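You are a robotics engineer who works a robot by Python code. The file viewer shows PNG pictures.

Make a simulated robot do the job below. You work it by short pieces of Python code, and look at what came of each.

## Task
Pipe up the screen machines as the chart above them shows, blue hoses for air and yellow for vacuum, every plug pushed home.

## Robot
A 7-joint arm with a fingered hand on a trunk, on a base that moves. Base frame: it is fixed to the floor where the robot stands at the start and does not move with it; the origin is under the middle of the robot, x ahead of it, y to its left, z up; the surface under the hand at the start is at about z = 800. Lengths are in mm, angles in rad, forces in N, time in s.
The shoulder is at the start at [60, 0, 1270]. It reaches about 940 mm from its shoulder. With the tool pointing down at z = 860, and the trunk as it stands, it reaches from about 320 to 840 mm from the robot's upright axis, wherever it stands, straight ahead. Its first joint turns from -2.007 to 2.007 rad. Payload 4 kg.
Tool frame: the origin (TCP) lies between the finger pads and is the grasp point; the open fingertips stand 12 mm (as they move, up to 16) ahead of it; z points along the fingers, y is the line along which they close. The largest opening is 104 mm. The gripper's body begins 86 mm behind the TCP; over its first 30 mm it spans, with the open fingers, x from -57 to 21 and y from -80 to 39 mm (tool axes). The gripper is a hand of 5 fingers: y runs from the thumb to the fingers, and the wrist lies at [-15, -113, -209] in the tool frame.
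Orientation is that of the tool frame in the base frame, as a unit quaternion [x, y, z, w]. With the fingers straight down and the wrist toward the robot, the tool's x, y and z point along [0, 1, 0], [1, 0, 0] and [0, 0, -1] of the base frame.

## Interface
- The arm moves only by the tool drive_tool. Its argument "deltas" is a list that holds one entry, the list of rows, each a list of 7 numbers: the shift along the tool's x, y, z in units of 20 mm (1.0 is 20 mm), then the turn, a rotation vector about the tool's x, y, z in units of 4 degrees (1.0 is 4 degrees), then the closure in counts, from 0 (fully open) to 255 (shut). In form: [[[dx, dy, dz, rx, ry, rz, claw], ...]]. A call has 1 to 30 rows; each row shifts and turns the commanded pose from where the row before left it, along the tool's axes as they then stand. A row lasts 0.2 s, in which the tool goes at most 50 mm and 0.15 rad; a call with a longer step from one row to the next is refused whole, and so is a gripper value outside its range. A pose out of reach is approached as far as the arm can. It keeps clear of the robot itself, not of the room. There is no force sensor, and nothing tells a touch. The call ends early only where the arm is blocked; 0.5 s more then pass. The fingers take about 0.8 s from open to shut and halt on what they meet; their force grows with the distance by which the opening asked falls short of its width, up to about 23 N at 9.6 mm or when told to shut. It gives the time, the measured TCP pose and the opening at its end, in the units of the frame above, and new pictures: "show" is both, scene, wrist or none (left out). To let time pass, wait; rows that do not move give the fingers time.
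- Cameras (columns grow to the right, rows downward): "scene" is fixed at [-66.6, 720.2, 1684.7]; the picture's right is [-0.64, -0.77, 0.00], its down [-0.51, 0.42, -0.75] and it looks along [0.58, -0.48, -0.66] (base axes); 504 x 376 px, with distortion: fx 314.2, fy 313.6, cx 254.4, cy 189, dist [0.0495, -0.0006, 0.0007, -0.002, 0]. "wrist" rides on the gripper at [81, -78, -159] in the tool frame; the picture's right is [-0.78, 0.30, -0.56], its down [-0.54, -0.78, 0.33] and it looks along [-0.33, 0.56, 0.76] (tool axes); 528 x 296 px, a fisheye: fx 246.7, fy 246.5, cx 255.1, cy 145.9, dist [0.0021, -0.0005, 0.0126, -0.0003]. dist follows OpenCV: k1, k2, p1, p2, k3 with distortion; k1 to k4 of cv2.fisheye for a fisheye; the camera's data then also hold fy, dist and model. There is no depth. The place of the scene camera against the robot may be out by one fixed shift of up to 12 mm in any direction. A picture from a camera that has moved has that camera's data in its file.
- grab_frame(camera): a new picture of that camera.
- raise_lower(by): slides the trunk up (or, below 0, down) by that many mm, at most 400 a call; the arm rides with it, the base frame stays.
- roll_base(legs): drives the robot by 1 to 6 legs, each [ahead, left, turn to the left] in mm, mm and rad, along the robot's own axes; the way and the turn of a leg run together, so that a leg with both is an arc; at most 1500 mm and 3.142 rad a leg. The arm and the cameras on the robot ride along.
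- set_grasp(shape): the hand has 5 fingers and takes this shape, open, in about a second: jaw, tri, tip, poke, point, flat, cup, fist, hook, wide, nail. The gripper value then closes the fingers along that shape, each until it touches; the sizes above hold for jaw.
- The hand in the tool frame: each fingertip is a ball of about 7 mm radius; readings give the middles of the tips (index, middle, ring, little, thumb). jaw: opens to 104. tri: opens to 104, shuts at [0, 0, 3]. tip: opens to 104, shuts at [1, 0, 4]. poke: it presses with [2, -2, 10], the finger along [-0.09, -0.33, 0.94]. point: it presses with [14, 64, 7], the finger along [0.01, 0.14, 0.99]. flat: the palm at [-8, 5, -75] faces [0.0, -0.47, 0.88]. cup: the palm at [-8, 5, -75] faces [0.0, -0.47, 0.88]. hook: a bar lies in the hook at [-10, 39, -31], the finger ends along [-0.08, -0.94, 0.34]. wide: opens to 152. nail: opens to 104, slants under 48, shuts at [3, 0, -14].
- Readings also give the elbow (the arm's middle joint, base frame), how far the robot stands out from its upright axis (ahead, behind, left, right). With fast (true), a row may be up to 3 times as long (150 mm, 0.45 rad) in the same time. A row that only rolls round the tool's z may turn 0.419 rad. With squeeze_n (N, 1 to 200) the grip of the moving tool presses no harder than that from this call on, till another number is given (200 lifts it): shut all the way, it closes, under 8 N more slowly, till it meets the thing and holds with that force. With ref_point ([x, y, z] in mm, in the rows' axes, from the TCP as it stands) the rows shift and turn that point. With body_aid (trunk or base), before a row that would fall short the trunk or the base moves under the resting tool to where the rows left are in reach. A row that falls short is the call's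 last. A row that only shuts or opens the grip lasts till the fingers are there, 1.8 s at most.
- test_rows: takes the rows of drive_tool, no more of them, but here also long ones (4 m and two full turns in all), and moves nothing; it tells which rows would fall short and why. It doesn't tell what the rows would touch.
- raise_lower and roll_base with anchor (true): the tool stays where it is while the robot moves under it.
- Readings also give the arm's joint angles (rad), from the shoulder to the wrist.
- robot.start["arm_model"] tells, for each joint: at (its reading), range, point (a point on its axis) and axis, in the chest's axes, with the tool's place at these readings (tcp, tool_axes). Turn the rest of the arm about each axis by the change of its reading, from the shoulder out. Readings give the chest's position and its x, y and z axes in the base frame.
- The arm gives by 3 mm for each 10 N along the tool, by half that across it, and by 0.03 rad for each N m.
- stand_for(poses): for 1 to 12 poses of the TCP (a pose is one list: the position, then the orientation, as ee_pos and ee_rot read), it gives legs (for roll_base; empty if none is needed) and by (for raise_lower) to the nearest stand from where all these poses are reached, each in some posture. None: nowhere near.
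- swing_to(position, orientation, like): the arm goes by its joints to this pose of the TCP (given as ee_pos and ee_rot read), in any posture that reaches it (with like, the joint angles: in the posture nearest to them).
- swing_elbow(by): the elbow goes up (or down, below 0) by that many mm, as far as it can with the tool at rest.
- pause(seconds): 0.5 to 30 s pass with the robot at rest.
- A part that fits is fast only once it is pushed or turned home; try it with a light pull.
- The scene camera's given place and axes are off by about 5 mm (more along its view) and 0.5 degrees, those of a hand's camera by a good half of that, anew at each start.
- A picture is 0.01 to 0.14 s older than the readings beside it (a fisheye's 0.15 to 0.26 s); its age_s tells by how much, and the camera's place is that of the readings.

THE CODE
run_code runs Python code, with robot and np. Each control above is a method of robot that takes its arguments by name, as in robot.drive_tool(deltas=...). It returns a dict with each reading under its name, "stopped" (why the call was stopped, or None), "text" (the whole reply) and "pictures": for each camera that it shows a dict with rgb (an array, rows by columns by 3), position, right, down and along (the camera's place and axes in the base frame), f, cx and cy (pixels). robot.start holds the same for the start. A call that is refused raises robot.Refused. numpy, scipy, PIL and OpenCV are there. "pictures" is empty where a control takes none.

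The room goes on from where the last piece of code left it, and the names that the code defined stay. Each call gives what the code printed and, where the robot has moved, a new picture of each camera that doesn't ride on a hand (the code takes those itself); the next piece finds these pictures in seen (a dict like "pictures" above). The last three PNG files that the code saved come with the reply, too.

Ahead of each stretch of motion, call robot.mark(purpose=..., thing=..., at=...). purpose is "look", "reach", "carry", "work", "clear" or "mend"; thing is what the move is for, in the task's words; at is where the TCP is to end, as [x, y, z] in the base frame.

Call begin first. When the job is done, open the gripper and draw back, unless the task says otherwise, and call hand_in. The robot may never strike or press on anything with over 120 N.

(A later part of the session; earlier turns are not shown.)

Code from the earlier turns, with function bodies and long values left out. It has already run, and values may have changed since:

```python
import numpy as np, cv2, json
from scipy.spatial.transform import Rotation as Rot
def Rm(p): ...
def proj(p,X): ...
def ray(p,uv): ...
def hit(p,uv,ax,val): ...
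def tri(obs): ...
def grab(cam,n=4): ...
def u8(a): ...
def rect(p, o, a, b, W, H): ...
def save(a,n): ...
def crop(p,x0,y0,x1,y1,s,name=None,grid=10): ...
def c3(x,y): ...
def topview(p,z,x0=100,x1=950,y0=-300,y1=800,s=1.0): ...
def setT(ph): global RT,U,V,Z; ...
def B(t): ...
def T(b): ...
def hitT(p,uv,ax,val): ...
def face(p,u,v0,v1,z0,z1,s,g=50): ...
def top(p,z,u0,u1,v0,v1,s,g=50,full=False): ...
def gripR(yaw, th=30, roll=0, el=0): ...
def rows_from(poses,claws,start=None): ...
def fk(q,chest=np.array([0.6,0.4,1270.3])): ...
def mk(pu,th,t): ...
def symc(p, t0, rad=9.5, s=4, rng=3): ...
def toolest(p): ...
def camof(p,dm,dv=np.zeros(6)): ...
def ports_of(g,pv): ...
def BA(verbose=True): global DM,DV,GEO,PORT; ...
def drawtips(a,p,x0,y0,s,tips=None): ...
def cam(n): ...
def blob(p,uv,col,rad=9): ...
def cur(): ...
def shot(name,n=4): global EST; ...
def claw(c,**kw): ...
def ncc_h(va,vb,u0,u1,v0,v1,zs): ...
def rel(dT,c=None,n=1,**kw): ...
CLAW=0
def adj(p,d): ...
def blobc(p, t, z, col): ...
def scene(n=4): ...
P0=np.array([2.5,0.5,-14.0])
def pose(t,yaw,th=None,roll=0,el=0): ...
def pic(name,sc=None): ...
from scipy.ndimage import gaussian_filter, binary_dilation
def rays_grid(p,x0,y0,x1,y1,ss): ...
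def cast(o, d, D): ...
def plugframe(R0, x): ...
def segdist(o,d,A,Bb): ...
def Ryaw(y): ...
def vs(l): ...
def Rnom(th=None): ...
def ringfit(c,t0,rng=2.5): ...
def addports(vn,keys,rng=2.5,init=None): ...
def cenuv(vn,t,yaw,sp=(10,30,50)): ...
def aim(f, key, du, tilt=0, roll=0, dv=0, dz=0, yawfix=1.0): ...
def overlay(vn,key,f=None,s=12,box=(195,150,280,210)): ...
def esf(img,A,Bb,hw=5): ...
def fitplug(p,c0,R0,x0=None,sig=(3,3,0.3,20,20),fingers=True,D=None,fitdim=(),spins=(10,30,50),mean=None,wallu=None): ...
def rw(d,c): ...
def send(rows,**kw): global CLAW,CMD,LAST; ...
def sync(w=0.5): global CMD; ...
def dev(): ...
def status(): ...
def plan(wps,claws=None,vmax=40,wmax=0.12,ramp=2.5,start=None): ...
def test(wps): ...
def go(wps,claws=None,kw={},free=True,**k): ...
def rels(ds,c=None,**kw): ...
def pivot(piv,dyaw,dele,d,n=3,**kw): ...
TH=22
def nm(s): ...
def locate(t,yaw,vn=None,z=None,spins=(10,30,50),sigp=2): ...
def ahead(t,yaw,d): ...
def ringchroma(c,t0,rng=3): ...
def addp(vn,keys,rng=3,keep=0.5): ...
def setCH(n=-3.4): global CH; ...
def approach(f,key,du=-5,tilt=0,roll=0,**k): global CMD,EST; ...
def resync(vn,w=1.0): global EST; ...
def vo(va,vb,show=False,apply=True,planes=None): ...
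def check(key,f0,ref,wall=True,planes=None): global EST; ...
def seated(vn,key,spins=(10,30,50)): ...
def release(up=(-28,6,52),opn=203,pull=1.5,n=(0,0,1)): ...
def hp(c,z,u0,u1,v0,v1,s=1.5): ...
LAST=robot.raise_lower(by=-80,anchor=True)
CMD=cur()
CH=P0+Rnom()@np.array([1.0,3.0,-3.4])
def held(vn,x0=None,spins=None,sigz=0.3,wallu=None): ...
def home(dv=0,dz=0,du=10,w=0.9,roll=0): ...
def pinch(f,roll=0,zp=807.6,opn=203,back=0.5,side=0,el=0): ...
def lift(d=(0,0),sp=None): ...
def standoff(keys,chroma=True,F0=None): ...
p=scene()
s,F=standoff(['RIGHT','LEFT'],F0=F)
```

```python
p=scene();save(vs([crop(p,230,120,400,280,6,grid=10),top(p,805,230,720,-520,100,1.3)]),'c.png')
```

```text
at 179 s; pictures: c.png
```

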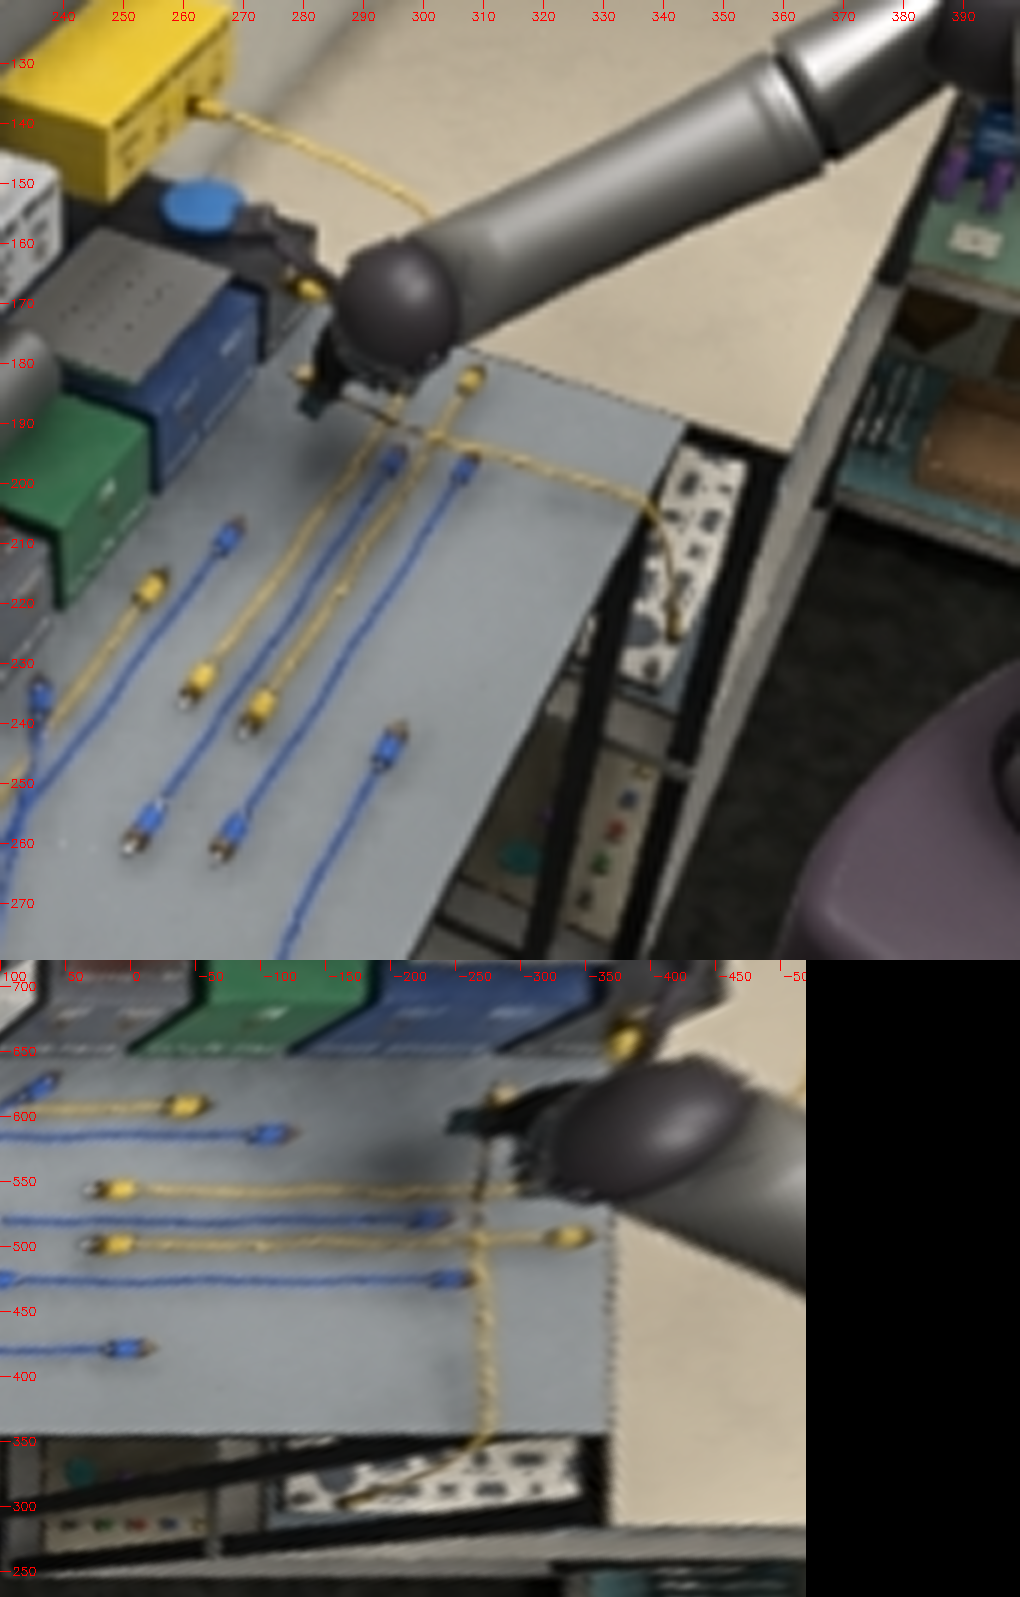

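```python
mk('work','push the yellow plug into RIGHT',[628,-233,852])
approach(F,'RIGHT',du=-5.5,tilt=2.5)
F=check('RIGHT',F,s)
crop(cam(F['vn']),0,0,528,296,3,'b.png',grid=20)
```

```text
t 180.9 pinch [ 612.6 -236.   850.6] yaw -1.7 el -11.1 roll -0.5 gap 4.6 dev [-0.1 -0.1 -1.1] [-0.11 -0.21  0.14] q [0.459, 1.218, 1.058, 1.492, 1.339, -1.377, -0.787] [4.1, 8.6, -14.3] [2.3, -12.6, -15.3]
vo 7 pts, inl 71 d [ 0.   0.2 -0.2] [-0.    0.   -0.02] sd [0.3 0.4 0.6]
k23 x [ 0.9 -0.4 -0.2  1.4 12.1 19. ] sd [0.4 0.5] cost 0.37 tip [ 639.8 -233.4  847.6] centre [ 613.8 -233.4  847.1] yaw -0.2 el 1.0
   tip-port [-5.5 -0.5 -1.6] centre-port [-31.5  -0.5  -2. ] dev [-0.   0.  -0.4]
at 181 s; pictures: scene, a.png, b.png
```

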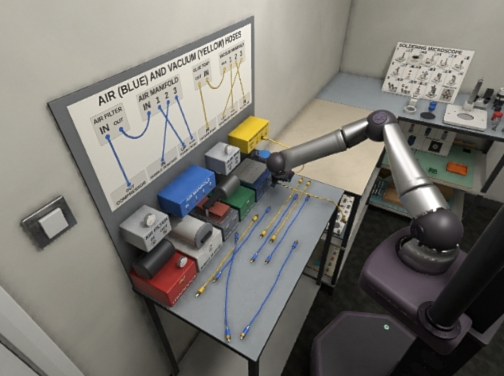

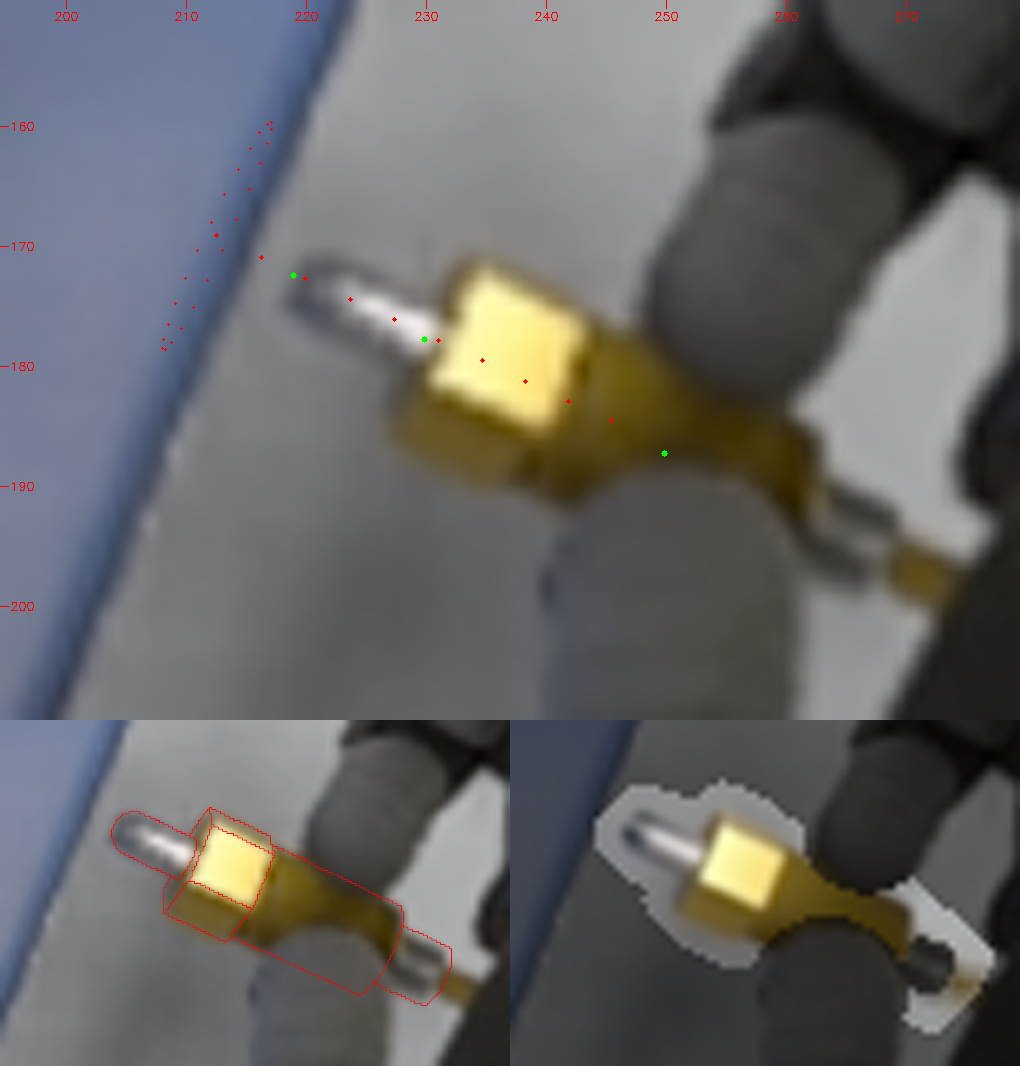

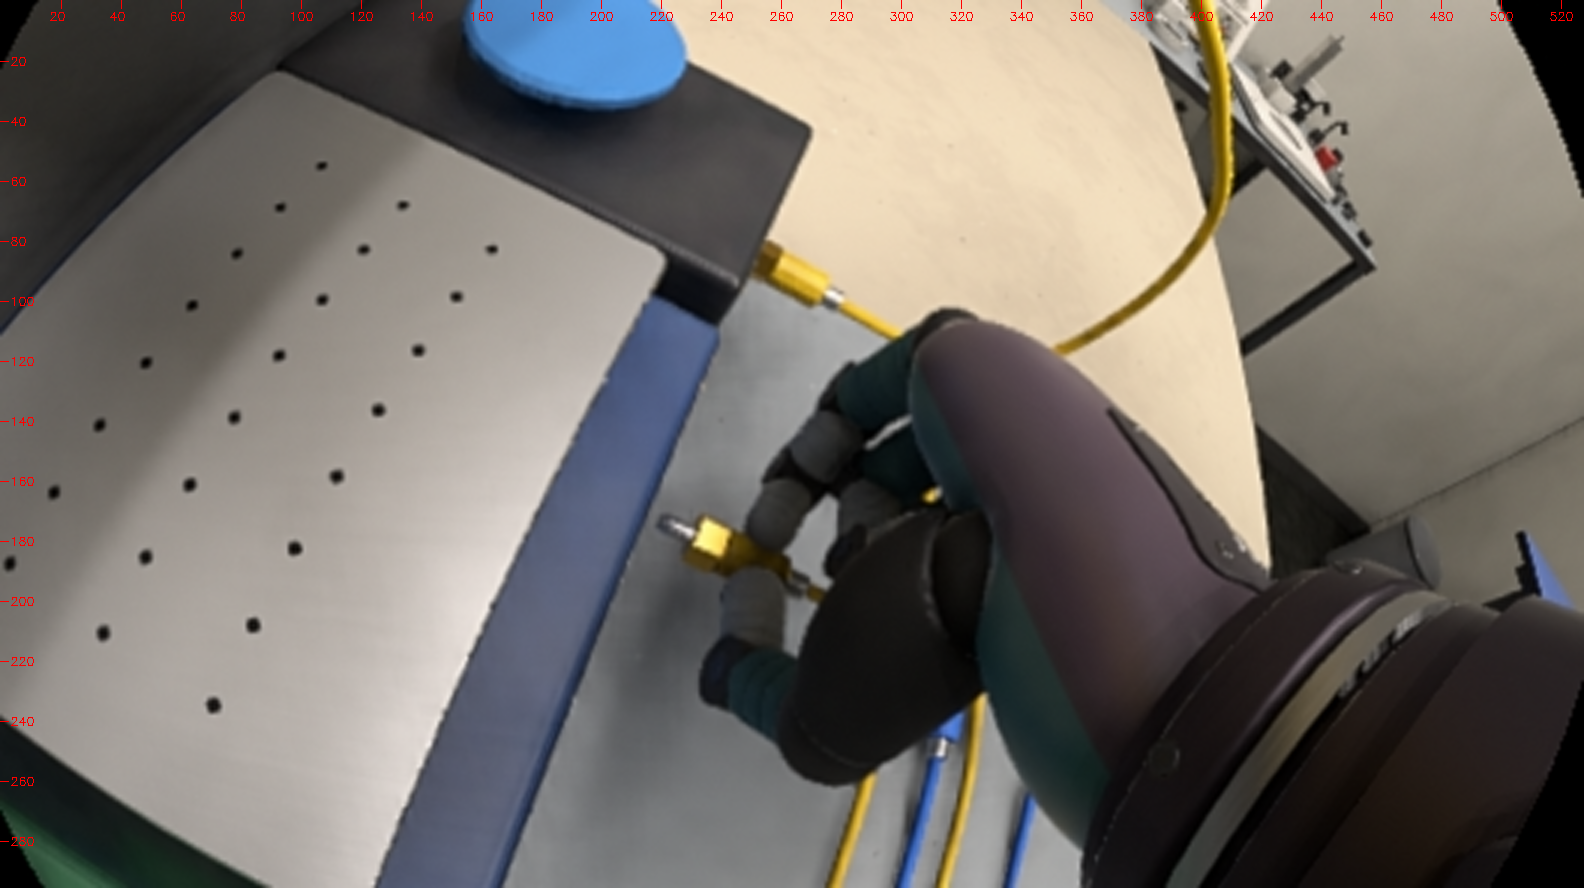

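```python
k0=F['vn'];resync(k0,0.0)
rels([[1,0.4,1.5],[3,0,0],[4,0,0],[3,0,0],[0,0,0]])
F=check('RIGHT',F,k0)
```

```text
t 182.9 pinch [ 623.9 -235.8  851.6] yaw -1.8 el -11.2 roll -0.5 gap 4.0 dev [ 0.2 -0.3 -1.3] [-0.18 -0.11 -0.04] q [0.436, 1.229, 1.054, 1.445, 1.346, -1.379, -0.81] [3.6, 7.1, -12.6] [1.8, -11.6, -15.5]
vo 16 pts, inl 50 d [2.6 5.6 6.6] [0.01 0.   0.02] sd [0.3 1.3 1. ]
k24 x [ 0.6 -0.2  0.2  5.6 16.9 15.7] sd [0.4 0.5] cost 0.44 tip [ 653.3 -226.1  858.2] centre [ 627.5 -227.8  855.6] yaw 3.8 el 5.8
   tip-port [8.  6.8 9.1] centre-port [-17.8   5.1   6.4] dev [2.8 5.  6.1]
at 183 s; pictures: scene, a.png
```

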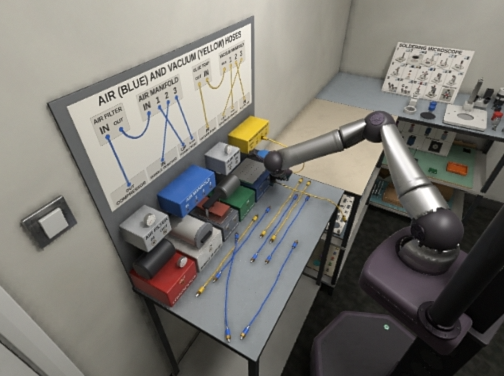

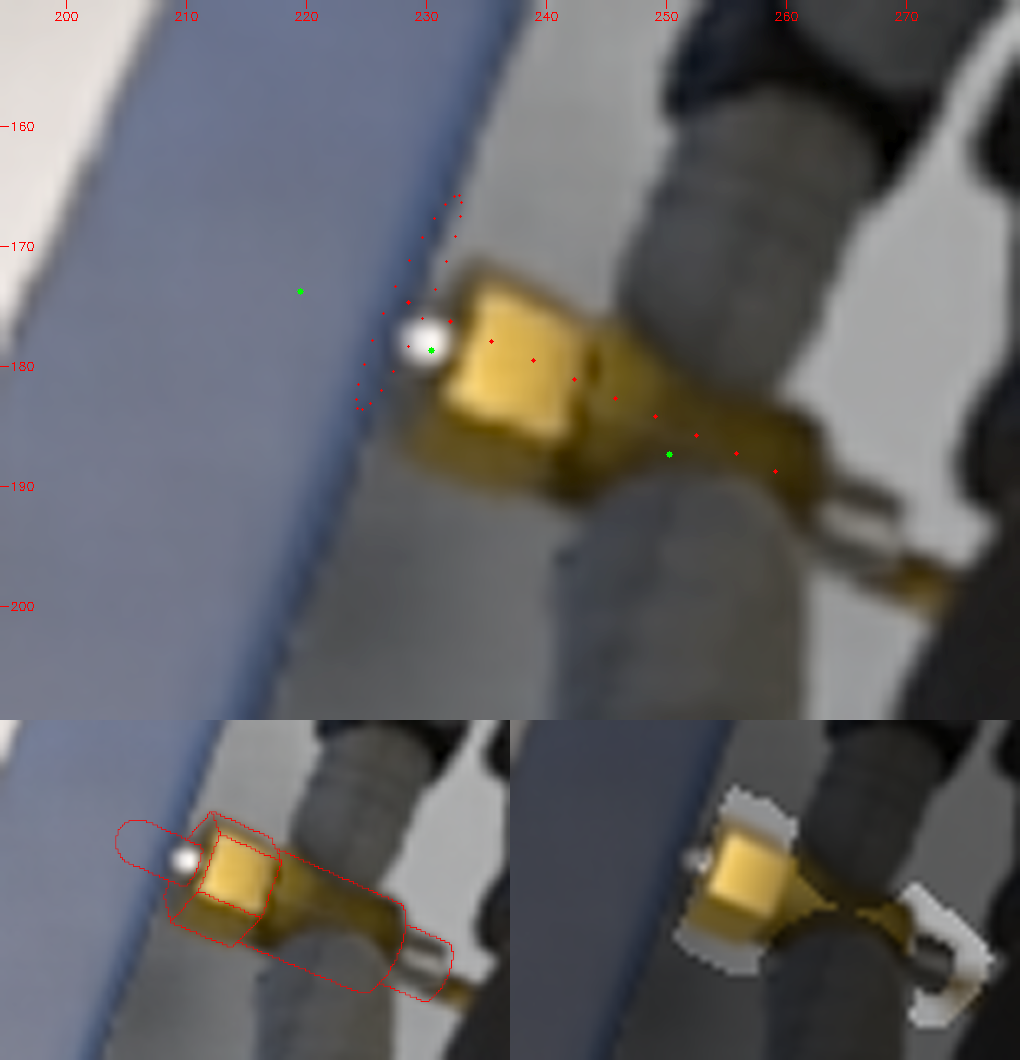

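```python
DV['k24']=DV['k23'].copy();EST=(LAST,cam('k24')['tool2'])
f=held('k24',np.r_[0.9,-.4,-.2,1.4,12.1,19],wallu=645.3-5);f['vn']='k24';print(T(f['tip']-PORT['RIGHT']).round(1),T(f['c']-PORT['RIGHT']).round(1),dev())
save(np.vstack([overlay('k24','RIGHT',f),cv2.resize(f['img'],(1020,int(f['img'].shape[0]*1020/f['img'].shape[1])))]),'a.png')
```

```text
k24 x [ 0.6 -0.3  0.1  5.7 17.3 15.5] sd [0.4 0.5] cost 0.45 tip [ 650.7 -231.5  851.4] centre [ 624.9 -233.2  848.6] yaw 3.8 el 6.1
[5.4 1.4 2.3] [-20.4  -0.3  -0.5] (array([ 0.2, -0.3, -0.7]), array([-0.17, -0.14, -0.06]))
at 183 s; pictures: a.png
```

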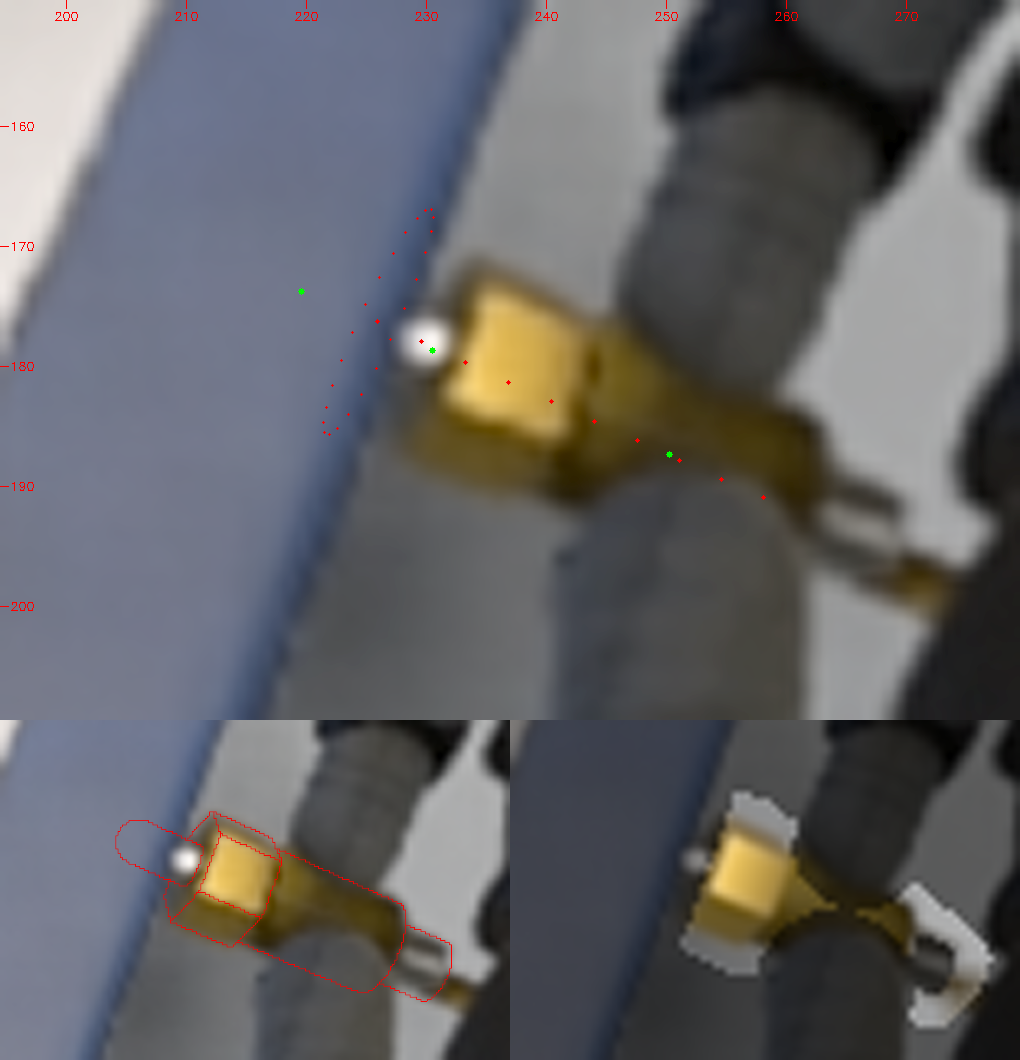

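```python
F=f
home(0.6,0.9,9)
vn=nm('k');shot(vn);DV[vn]=DV['k23'].copy();EST=(LAST,cam(vn)['tool2'])
f=held(vn,np.r_[0.5,-.4,-.2,1.4,12.1,17],wallu=645.3-5);f['vn']=vn;print(T(f['tip']-PORT['RIGHT']).round(1),T(f['c']-PORT['RIGHT']).round(1),dev())
save(np.vstack([overlay(vn,'RIGHT',f),cv2.resize(f['img'],(1020,int(f['img'].shape[0]*1020/f['img'].shape[1])))]),'a.png')
p=scene();save(crop(p,230,120,400,280,6,grid=10),'c.png')
```

```text
t 185.0 pinch [ 631.3 -236.   853.7] yaw -1.9 el -11.3 roll -0.6 gap 4.0 dev [-1.4 -1.1 -0.1] [-0.27  0.02 -0.05] q [0.417, 1.236, 1.051, 1.41, 1.353, -1.382, -0.827] [5.3, 7.9, -14.0] [1.8, -11.6, -15.5]
k25 x [-1.4 -0.4  0.1  2.3 12.7 15.8] sd [0.9 1.7] cost 0.44 tip [ 656.4 -233.3  851.3] centre [ 630.4 -233.5  850.7] yaw 0.5 el 1.4
[11.1 -0.4  2.2] [-14.9  -0.6   1.5] (array([-1.3, -1.2,  0. ]), array([-0.24,  0.03, -0.07]))
at 185 s; pictures: scene, a.png, c.png
```

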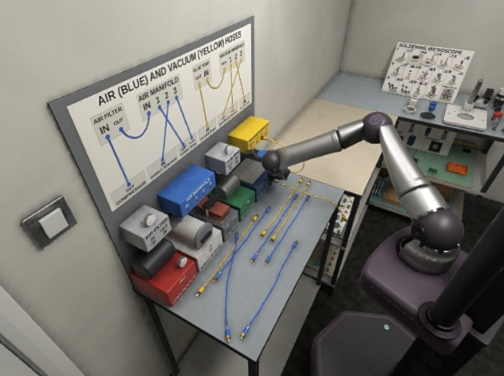

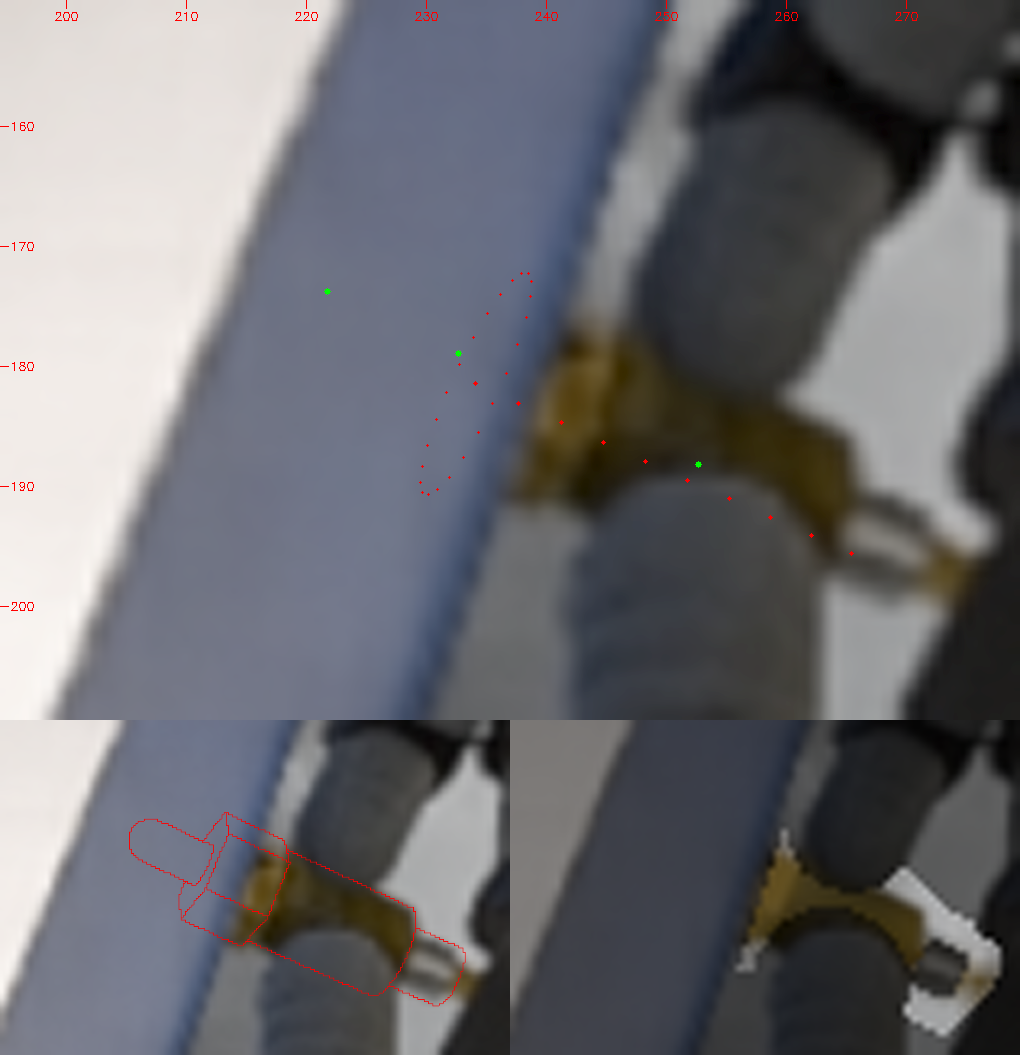

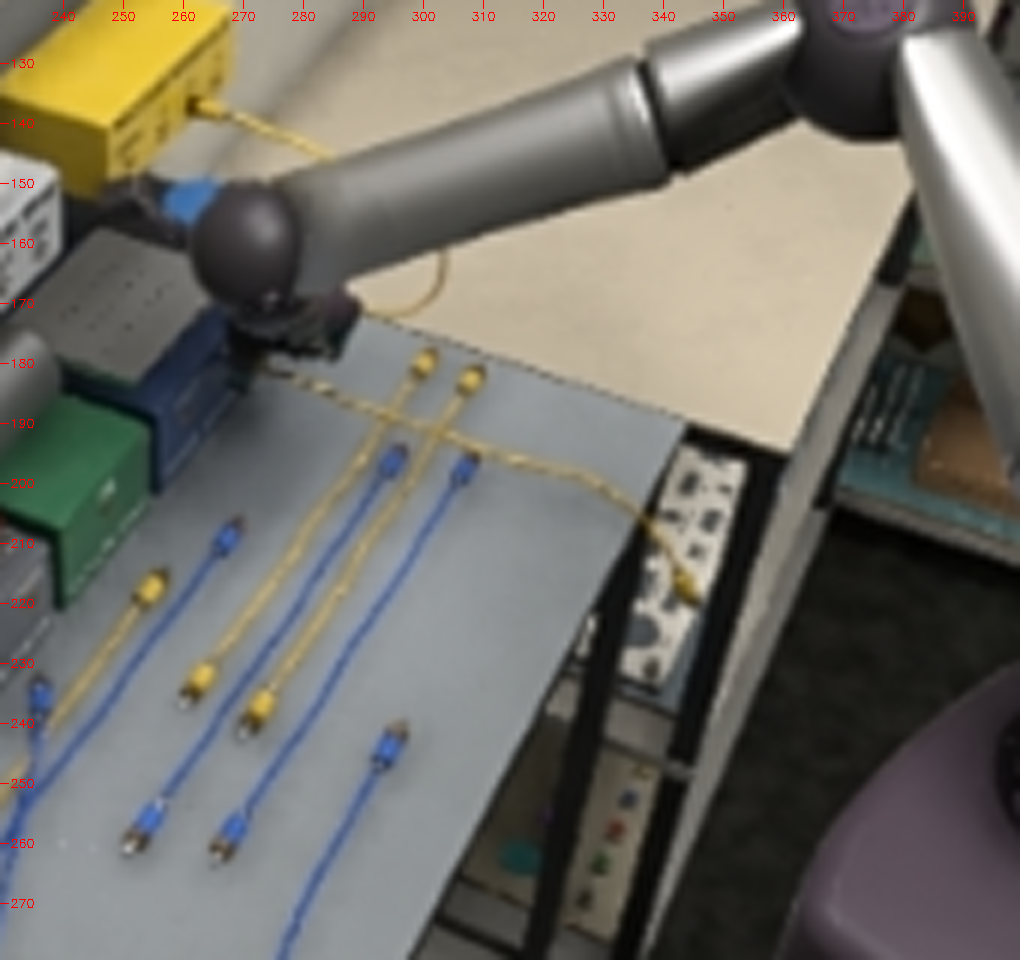

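```python
def edgeu(vn,z,u,v0,v1,r=9):
    c=cam(vn);s=5;a=top(c,z,u-r,u+r,v0,v1,s,g=0).astype(np.float32)
    pr=a.mean(1);g=np.linalg.norm(gaussian_filter(pr,(2,0),order=(1,0)),axis=1);j=g[8:-8].argmax()+8
    w=g[j-6:j+7]**2;jj=(w*np.arange(j-6,j+7)).sum()/w.sum();return u+r-jj/s,a
ims=[]
for vn in ['s22','k23','k24','k25']:
    e,a=edgeu(vn,878,645,-222,-170);e2,a2=edgeu(vn,878,645,-300,-248);print(vn,round(e,2),round(e2,2),T(cam(vn)['position']).round(1));ims.append(top(cam(vn),878,600,720,-330,-130,2.2,g=20))
save(np.vstack([np.hstack(ims[:2]),np.hstack(ims[2:])]),'a.png')
```

```text
s22 646.2 646.29 [ 591.1 -155.5 1022.6]
k23 646.11 646.45 [ 661.1 -156.6 1010.7]
k24 648.56 648.68 [ 672.7 -156.6 1011.8]
k25 648.1 648.2 [ 680.6 -156.7 1013.2]
at 185 s; pictures: a.png
```

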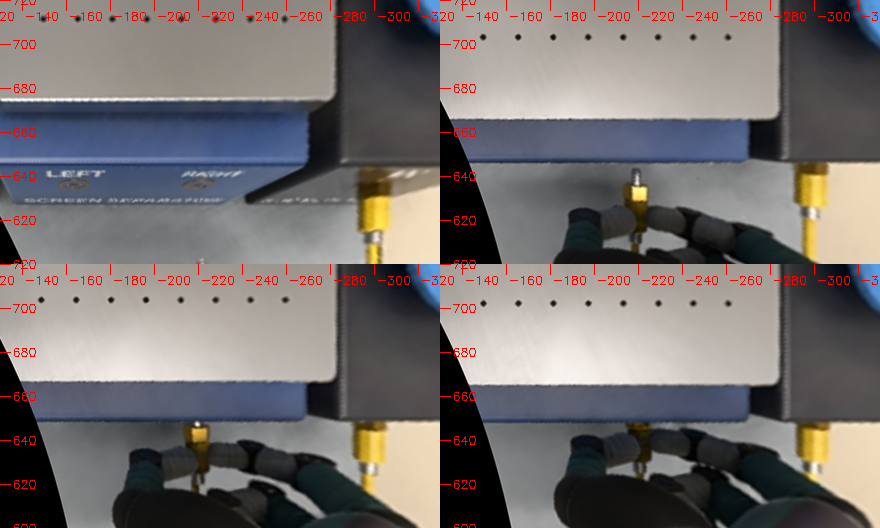

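```python
g=seated('k25','SUC');g2=seated('k23','SUC')
a=top(cam('k25'),849.2,595,660,-350,-210,7,g=10,full=True);save(vs([u8(255*(a/255.)**0.6),g['img']]),'a.png')
```

```text
k25 SUC centre-port [-16.4   0.1   0. ] [ 0.6  0.1  0.  -0.4 -0.3 17. ] cost 0.62
k23 SUC centre-port [-17.3   0.6   0.1] [-0.3  0.6  0.1 -0.8 -0.1 32. ] cost 0.44
at 185 s; pictures: a.png
```

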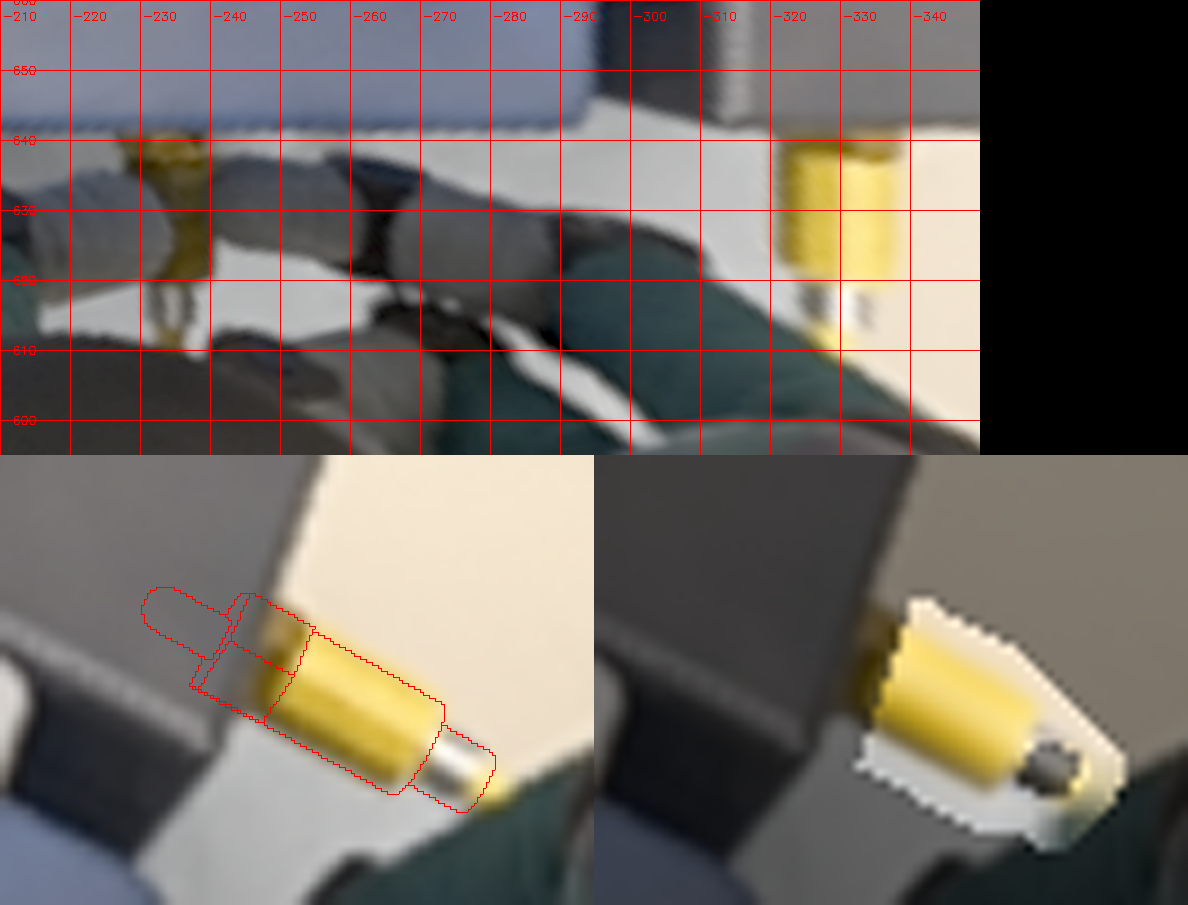

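```python
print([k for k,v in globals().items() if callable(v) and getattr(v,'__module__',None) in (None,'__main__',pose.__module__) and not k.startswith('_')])
print(robot.start['arm_model'])
print(LAST['text'])
p=scene(8);save(crop(p,300,180,360,235,16,grid=5),'c.png')
for uv in [(343.5,217),(345,220),(341,213),(337,207),(327,198.5),(310,194.5)]:
    print(uv,[hitT(p,uv,1,v).round(0) for v in (-235,-255,-275)])
```

```text
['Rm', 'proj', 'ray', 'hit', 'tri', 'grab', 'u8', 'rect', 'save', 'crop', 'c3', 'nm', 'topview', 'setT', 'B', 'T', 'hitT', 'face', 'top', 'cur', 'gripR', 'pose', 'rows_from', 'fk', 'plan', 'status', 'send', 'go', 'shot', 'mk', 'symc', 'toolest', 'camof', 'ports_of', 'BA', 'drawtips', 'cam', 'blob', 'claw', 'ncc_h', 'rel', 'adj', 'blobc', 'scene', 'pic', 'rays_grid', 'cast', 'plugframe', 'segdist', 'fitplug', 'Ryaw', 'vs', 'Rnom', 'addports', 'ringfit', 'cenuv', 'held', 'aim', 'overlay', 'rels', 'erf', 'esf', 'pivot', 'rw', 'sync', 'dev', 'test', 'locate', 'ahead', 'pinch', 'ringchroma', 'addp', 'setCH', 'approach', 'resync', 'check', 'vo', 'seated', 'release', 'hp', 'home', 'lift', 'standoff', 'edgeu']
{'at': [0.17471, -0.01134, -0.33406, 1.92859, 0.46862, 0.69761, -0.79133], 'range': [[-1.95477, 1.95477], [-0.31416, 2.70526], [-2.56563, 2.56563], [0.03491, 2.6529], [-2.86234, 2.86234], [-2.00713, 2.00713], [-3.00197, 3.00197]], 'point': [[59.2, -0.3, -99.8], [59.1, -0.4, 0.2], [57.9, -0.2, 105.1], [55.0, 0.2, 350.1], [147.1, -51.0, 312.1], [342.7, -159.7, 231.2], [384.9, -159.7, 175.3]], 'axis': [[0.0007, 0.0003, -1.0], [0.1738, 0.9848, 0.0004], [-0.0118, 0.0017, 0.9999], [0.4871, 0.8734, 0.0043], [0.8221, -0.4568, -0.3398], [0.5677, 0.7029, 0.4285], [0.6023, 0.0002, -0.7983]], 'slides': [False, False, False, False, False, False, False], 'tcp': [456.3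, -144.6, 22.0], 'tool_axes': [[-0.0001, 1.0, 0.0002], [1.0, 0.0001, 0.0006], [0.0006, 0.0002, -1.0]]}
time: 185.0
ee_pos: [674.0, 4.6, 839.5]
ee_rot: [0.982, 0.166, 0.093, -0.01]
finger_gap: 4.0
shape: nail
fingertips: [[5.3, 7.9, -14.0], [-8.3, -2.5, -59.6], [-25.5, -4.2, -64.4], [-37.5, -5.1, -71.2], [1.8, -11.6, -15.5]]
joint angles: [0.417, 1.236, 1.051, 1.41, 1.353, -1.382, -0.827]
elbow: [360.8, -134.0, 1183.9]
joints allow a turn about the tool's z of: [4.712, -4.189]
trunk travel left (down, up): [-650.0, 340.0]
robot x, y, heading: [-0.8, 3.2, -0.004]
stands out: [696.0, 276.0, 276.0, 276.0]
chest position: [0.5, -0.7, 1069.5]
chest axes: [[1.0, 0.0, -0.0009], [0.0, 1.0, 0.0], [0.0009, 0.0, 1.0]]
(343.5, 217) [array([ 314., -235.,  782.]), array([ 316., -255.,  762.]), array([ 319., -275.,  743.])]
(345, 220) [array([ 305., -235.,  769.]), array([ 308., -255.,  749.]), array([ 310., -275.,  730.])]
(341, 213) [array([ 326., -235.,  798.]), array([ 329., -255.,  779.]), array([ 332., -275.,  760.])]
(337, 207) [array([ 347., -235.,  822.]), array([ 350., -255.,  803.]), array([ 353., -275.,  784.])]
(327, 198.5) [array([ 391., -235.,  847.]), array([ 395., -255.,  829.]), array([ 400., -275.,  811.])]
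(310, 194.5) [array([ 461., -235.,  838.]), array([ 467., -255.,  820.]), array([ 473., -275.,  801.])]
at 185 s; pictures: c.png
```

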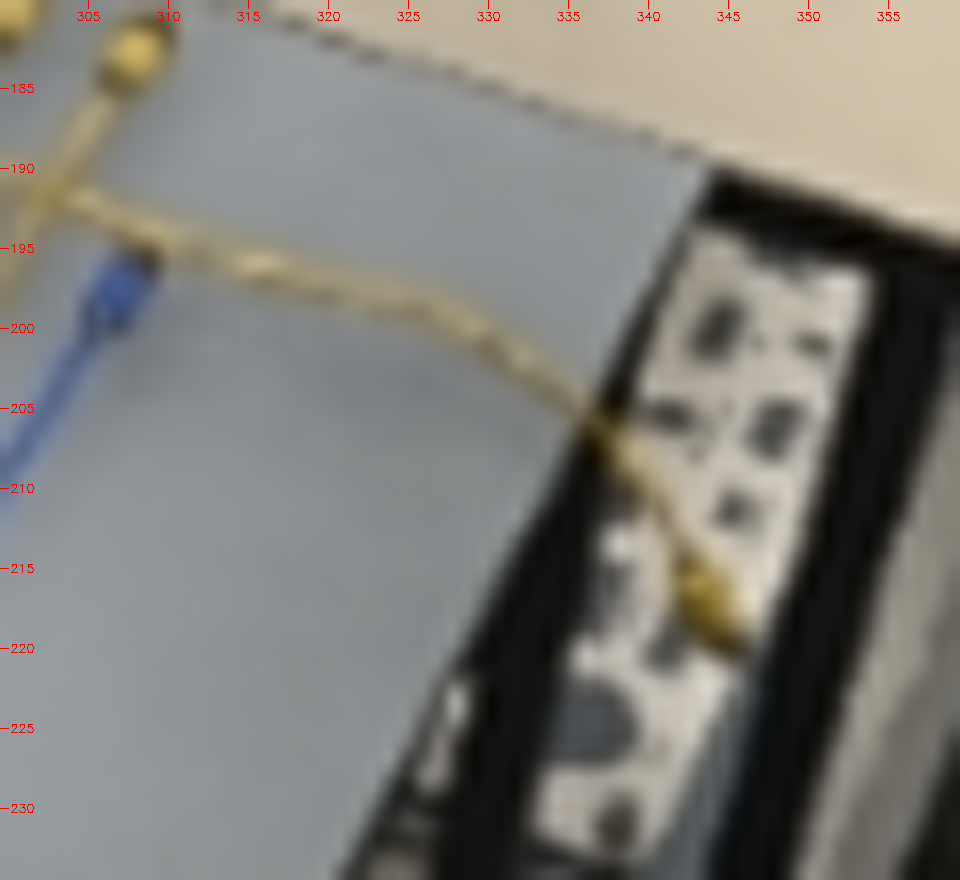

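```python
W1=[pose([600,-230,905],0),pose([510,-225,905],-25),pose([430,-235,895],-80),pose([365,-250,865],-135,el=-15),pose([310,-255,810],-170,el=-42),pose([294,-255,776],-180,el=-55),pose([315,-255,762],-180,el=-55)]
W2=[pose([325,-255,800],-180,el=-35),pose([350,-262,870],-168,el=-5),pose([400,-285,940],-130),pose([460,-295,985],-90),pose([530,-275,1010],-45,roll=-8),pose([600,-245,1017],-8,roll=-18),pose([632,-240,1017],0,roll=-20),pose([690,-240,1015],0,roll=-20)]
print(test(W1));print(test(W1+W2))
r=robot.test_rows(deltas=[rows_from(W1,[203]*len(W1),CMD)]);print(r)
```

```text
ok
ok
{'stopped': None, 'text': 'every row is in reach\nfingertips at the last pose, as now bent (base frame): [[381.0, -120.0, 760.0], [371.0, -134.0, 805.0], [382.0, -132.0, 819.0], [389.0, -131.0, 831.0], [390.0, -138.0, 763.0]]', 'every row is in reach': '', 'fingertips at the last pose, as now bent (base frame)': [[381.0, -120.0, 760.0], [371.0, -134.0, 805.0], [382.0, -132.0, 819.0], [389.0, -131.0, 831.0], [390.0, -138.0, 763.0]], 'pictures': {}}
at 185 s; pictures: scene
```

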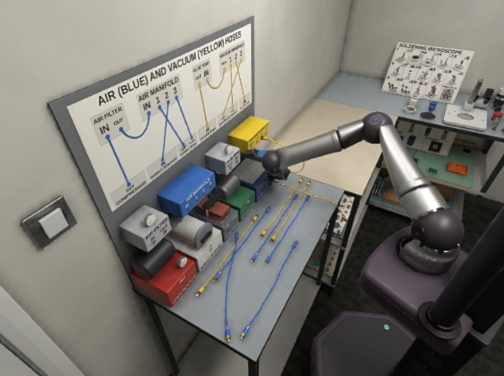

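```python
def inview(ps,t):
    p,R=ps;d=R.T@(B(t)-p)-np.array([81,-78,-159.]);x=d@[-0.78,0.30,-0.56];y=d@[-0.54,-0.78,0.33];z=d@[-0.33,0.56,0.76]
    r=np.hypot(x,y);th=np.arctan2(r,z);return np.array([255.1+246.7*th*x/r,145.9+246.5*th*y/r]).round(0),round(np.linalg.norm(d))
for w in W1[2:]: print(inview(w,[315,-255,762]))
mk('clear','yellow plug in RIGHT',[600,-230,905])
release(up=(-26,6,48))
vn=nm('r');shot(vn);g=seated(vn,'RIGHT');g2=seated(vn,'SUC');save(vs([g['img'],g2['img']]),'a.png')
```

```text
(array([261., 150.]), 356)
(array([195., 169.]), 280)
(array([218., 190.]), 217)
(array([253., 197.]), 206)
(array([260., 185.]), 183)
t 185.7 pinch [ 630.7 -236.1  853.5] yaw -1.6 el -11.0 roll -0.6 gap 4.2 dev [ 0.8 -0.8 -0.3] [-0.22 -0.23  0.2 ] q [0.422, 1.234, 1.051, 1.419, 1.351, -1.379, -0.824] [5.3, 7.9, -14.0] [1.8, -11.6, -15.5]
t 187.6 pinch [ 603.9 -230.7  902.1] yaw -1.7 el -11.1 roll -0.5 gap 22.0 dev [-0.5 -1.5  0.3] [-0.08 -0.15  0.1 ] q [0.494, 1.127, 1.126, 1.531, 1.41, -1.431, -0.829] [3.3, 17.7, -13.2] [1.7, -19.1, -14.5]
r26 RIGHT centre-port [-17.   -1.1   0.1] [-0.  -1.1  0.1  0.5  0.1 16.2] cost 0.39
r26 SUC centre-port [-17.5  -0.5   0.1] [-0.5 -0.5  0.1 -1.1 -0.2 31.4] cost 0.71
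at 188 s; pictures: scene, a.png
```

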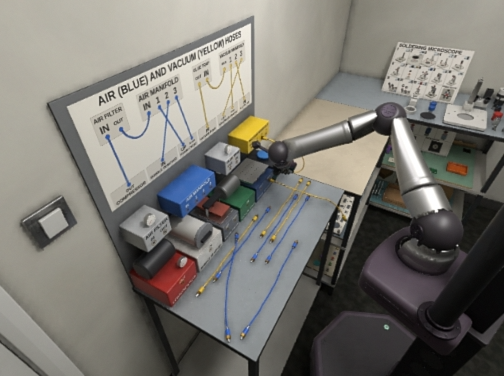

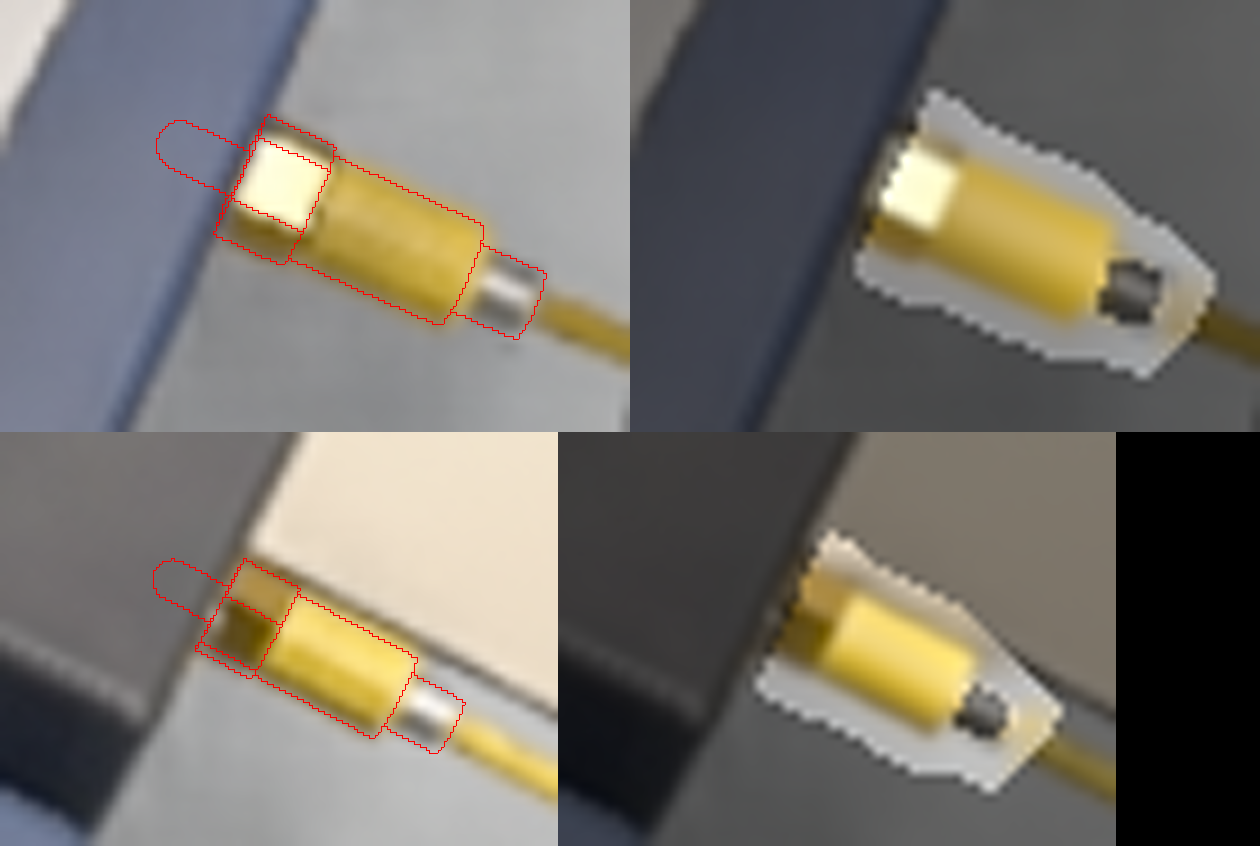

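```python
mk('reach','second plug of the yellow hose',[315,-255,762])
go([pose([510,-225,905],-25,el=-8),pose([430,-235,895],-75,el=-8),pose([370,-250,862],-125,el=-15)],[203]*3,vmax=36,wmax=0.14)
v1=nm('h');c=shot(v1);crop(c,0,0,528,296,3,'b.png',grid=20);print(proj(c,B([315,-255,762])))
```

```text
t 191.6 pinch [ 369.5 -247.8  861.8] yaw -125.0 el -14.8 roll -0.3 gap 22.0 dev [-0.5  2.2 -0.2] [-0.04  0.33  0.05] q [0.794, 1.117, 0.984, 1.541, 2.438, -1.646, 0.679] [3.3, 17.7, -13.2] [1.7, -19.1, -14.5]
[198.56274736 162.03235065]
at 192 s; pictures: scene, b.png
```

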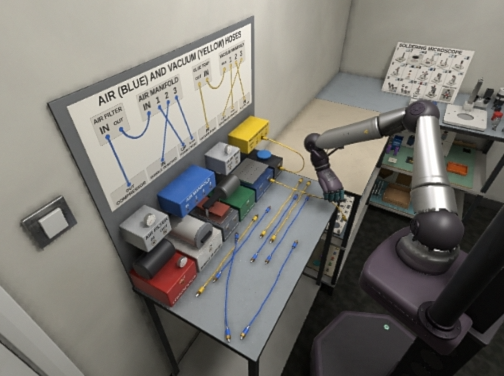

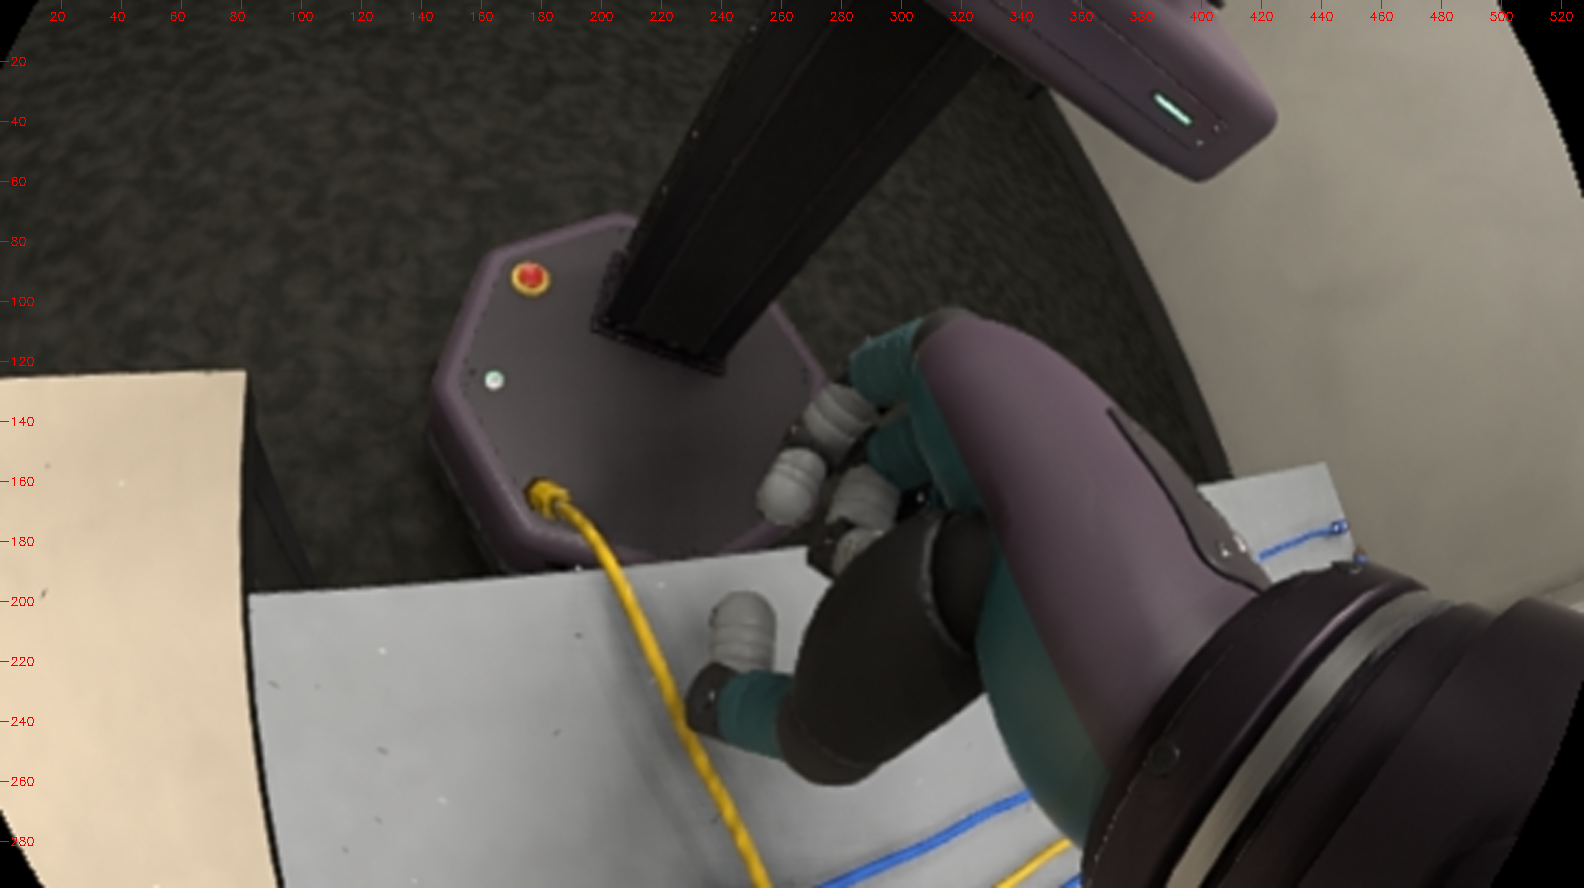

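```python
X,e=tri([(c,(182.8,165.8)),(p,(343.7,216.7))]);print(T(X).round(1),e)
X2,e=tri([(c,(186,167.5)),(p,(342.5,214.5))]);print(T(X2).round(1),e)
print(hitT(c,(202,187),2,802).round(1),T(c['position']).round(0))
def Rye(y,e): return RT@Rot.from_euler('ZY',[y,-e],degrees=True).as_matrix()
def yel(a): a=T(a);return np.degrees(np.arctan2(a[1],a[0])),np.degrees(np.arcsin(a[2]))
f1=fitplug(c,X,Rye(-165,-58),sig=(3,3,3,20,20),spins=(10,30,50));print(T(f1['c']).round(1),yel(f1['a']),f1['cost'],f1['sd'].round(1));save(f1['img'],'a.png')
```

```text
[ 316.1 -270.7  750.2] [array([0.7, 1.5]), array([ 0.5, -0. ])]
[ 322.2 -269.9  760.7] [array([0.9, 1.9]), array([ 0.6, -0. ])]
[ 353.5 -269.6  802. ] [ 402. -341. 1019.]
[ 314.8 -270.8  750.3] (np.float64(-167.592895748044), np.float64(-58.312563763193275)) 0.4404743693143361 [0.5 0.2 0.2 0.8 0.9 4.3]
at 192 s; pictures: a.png
```

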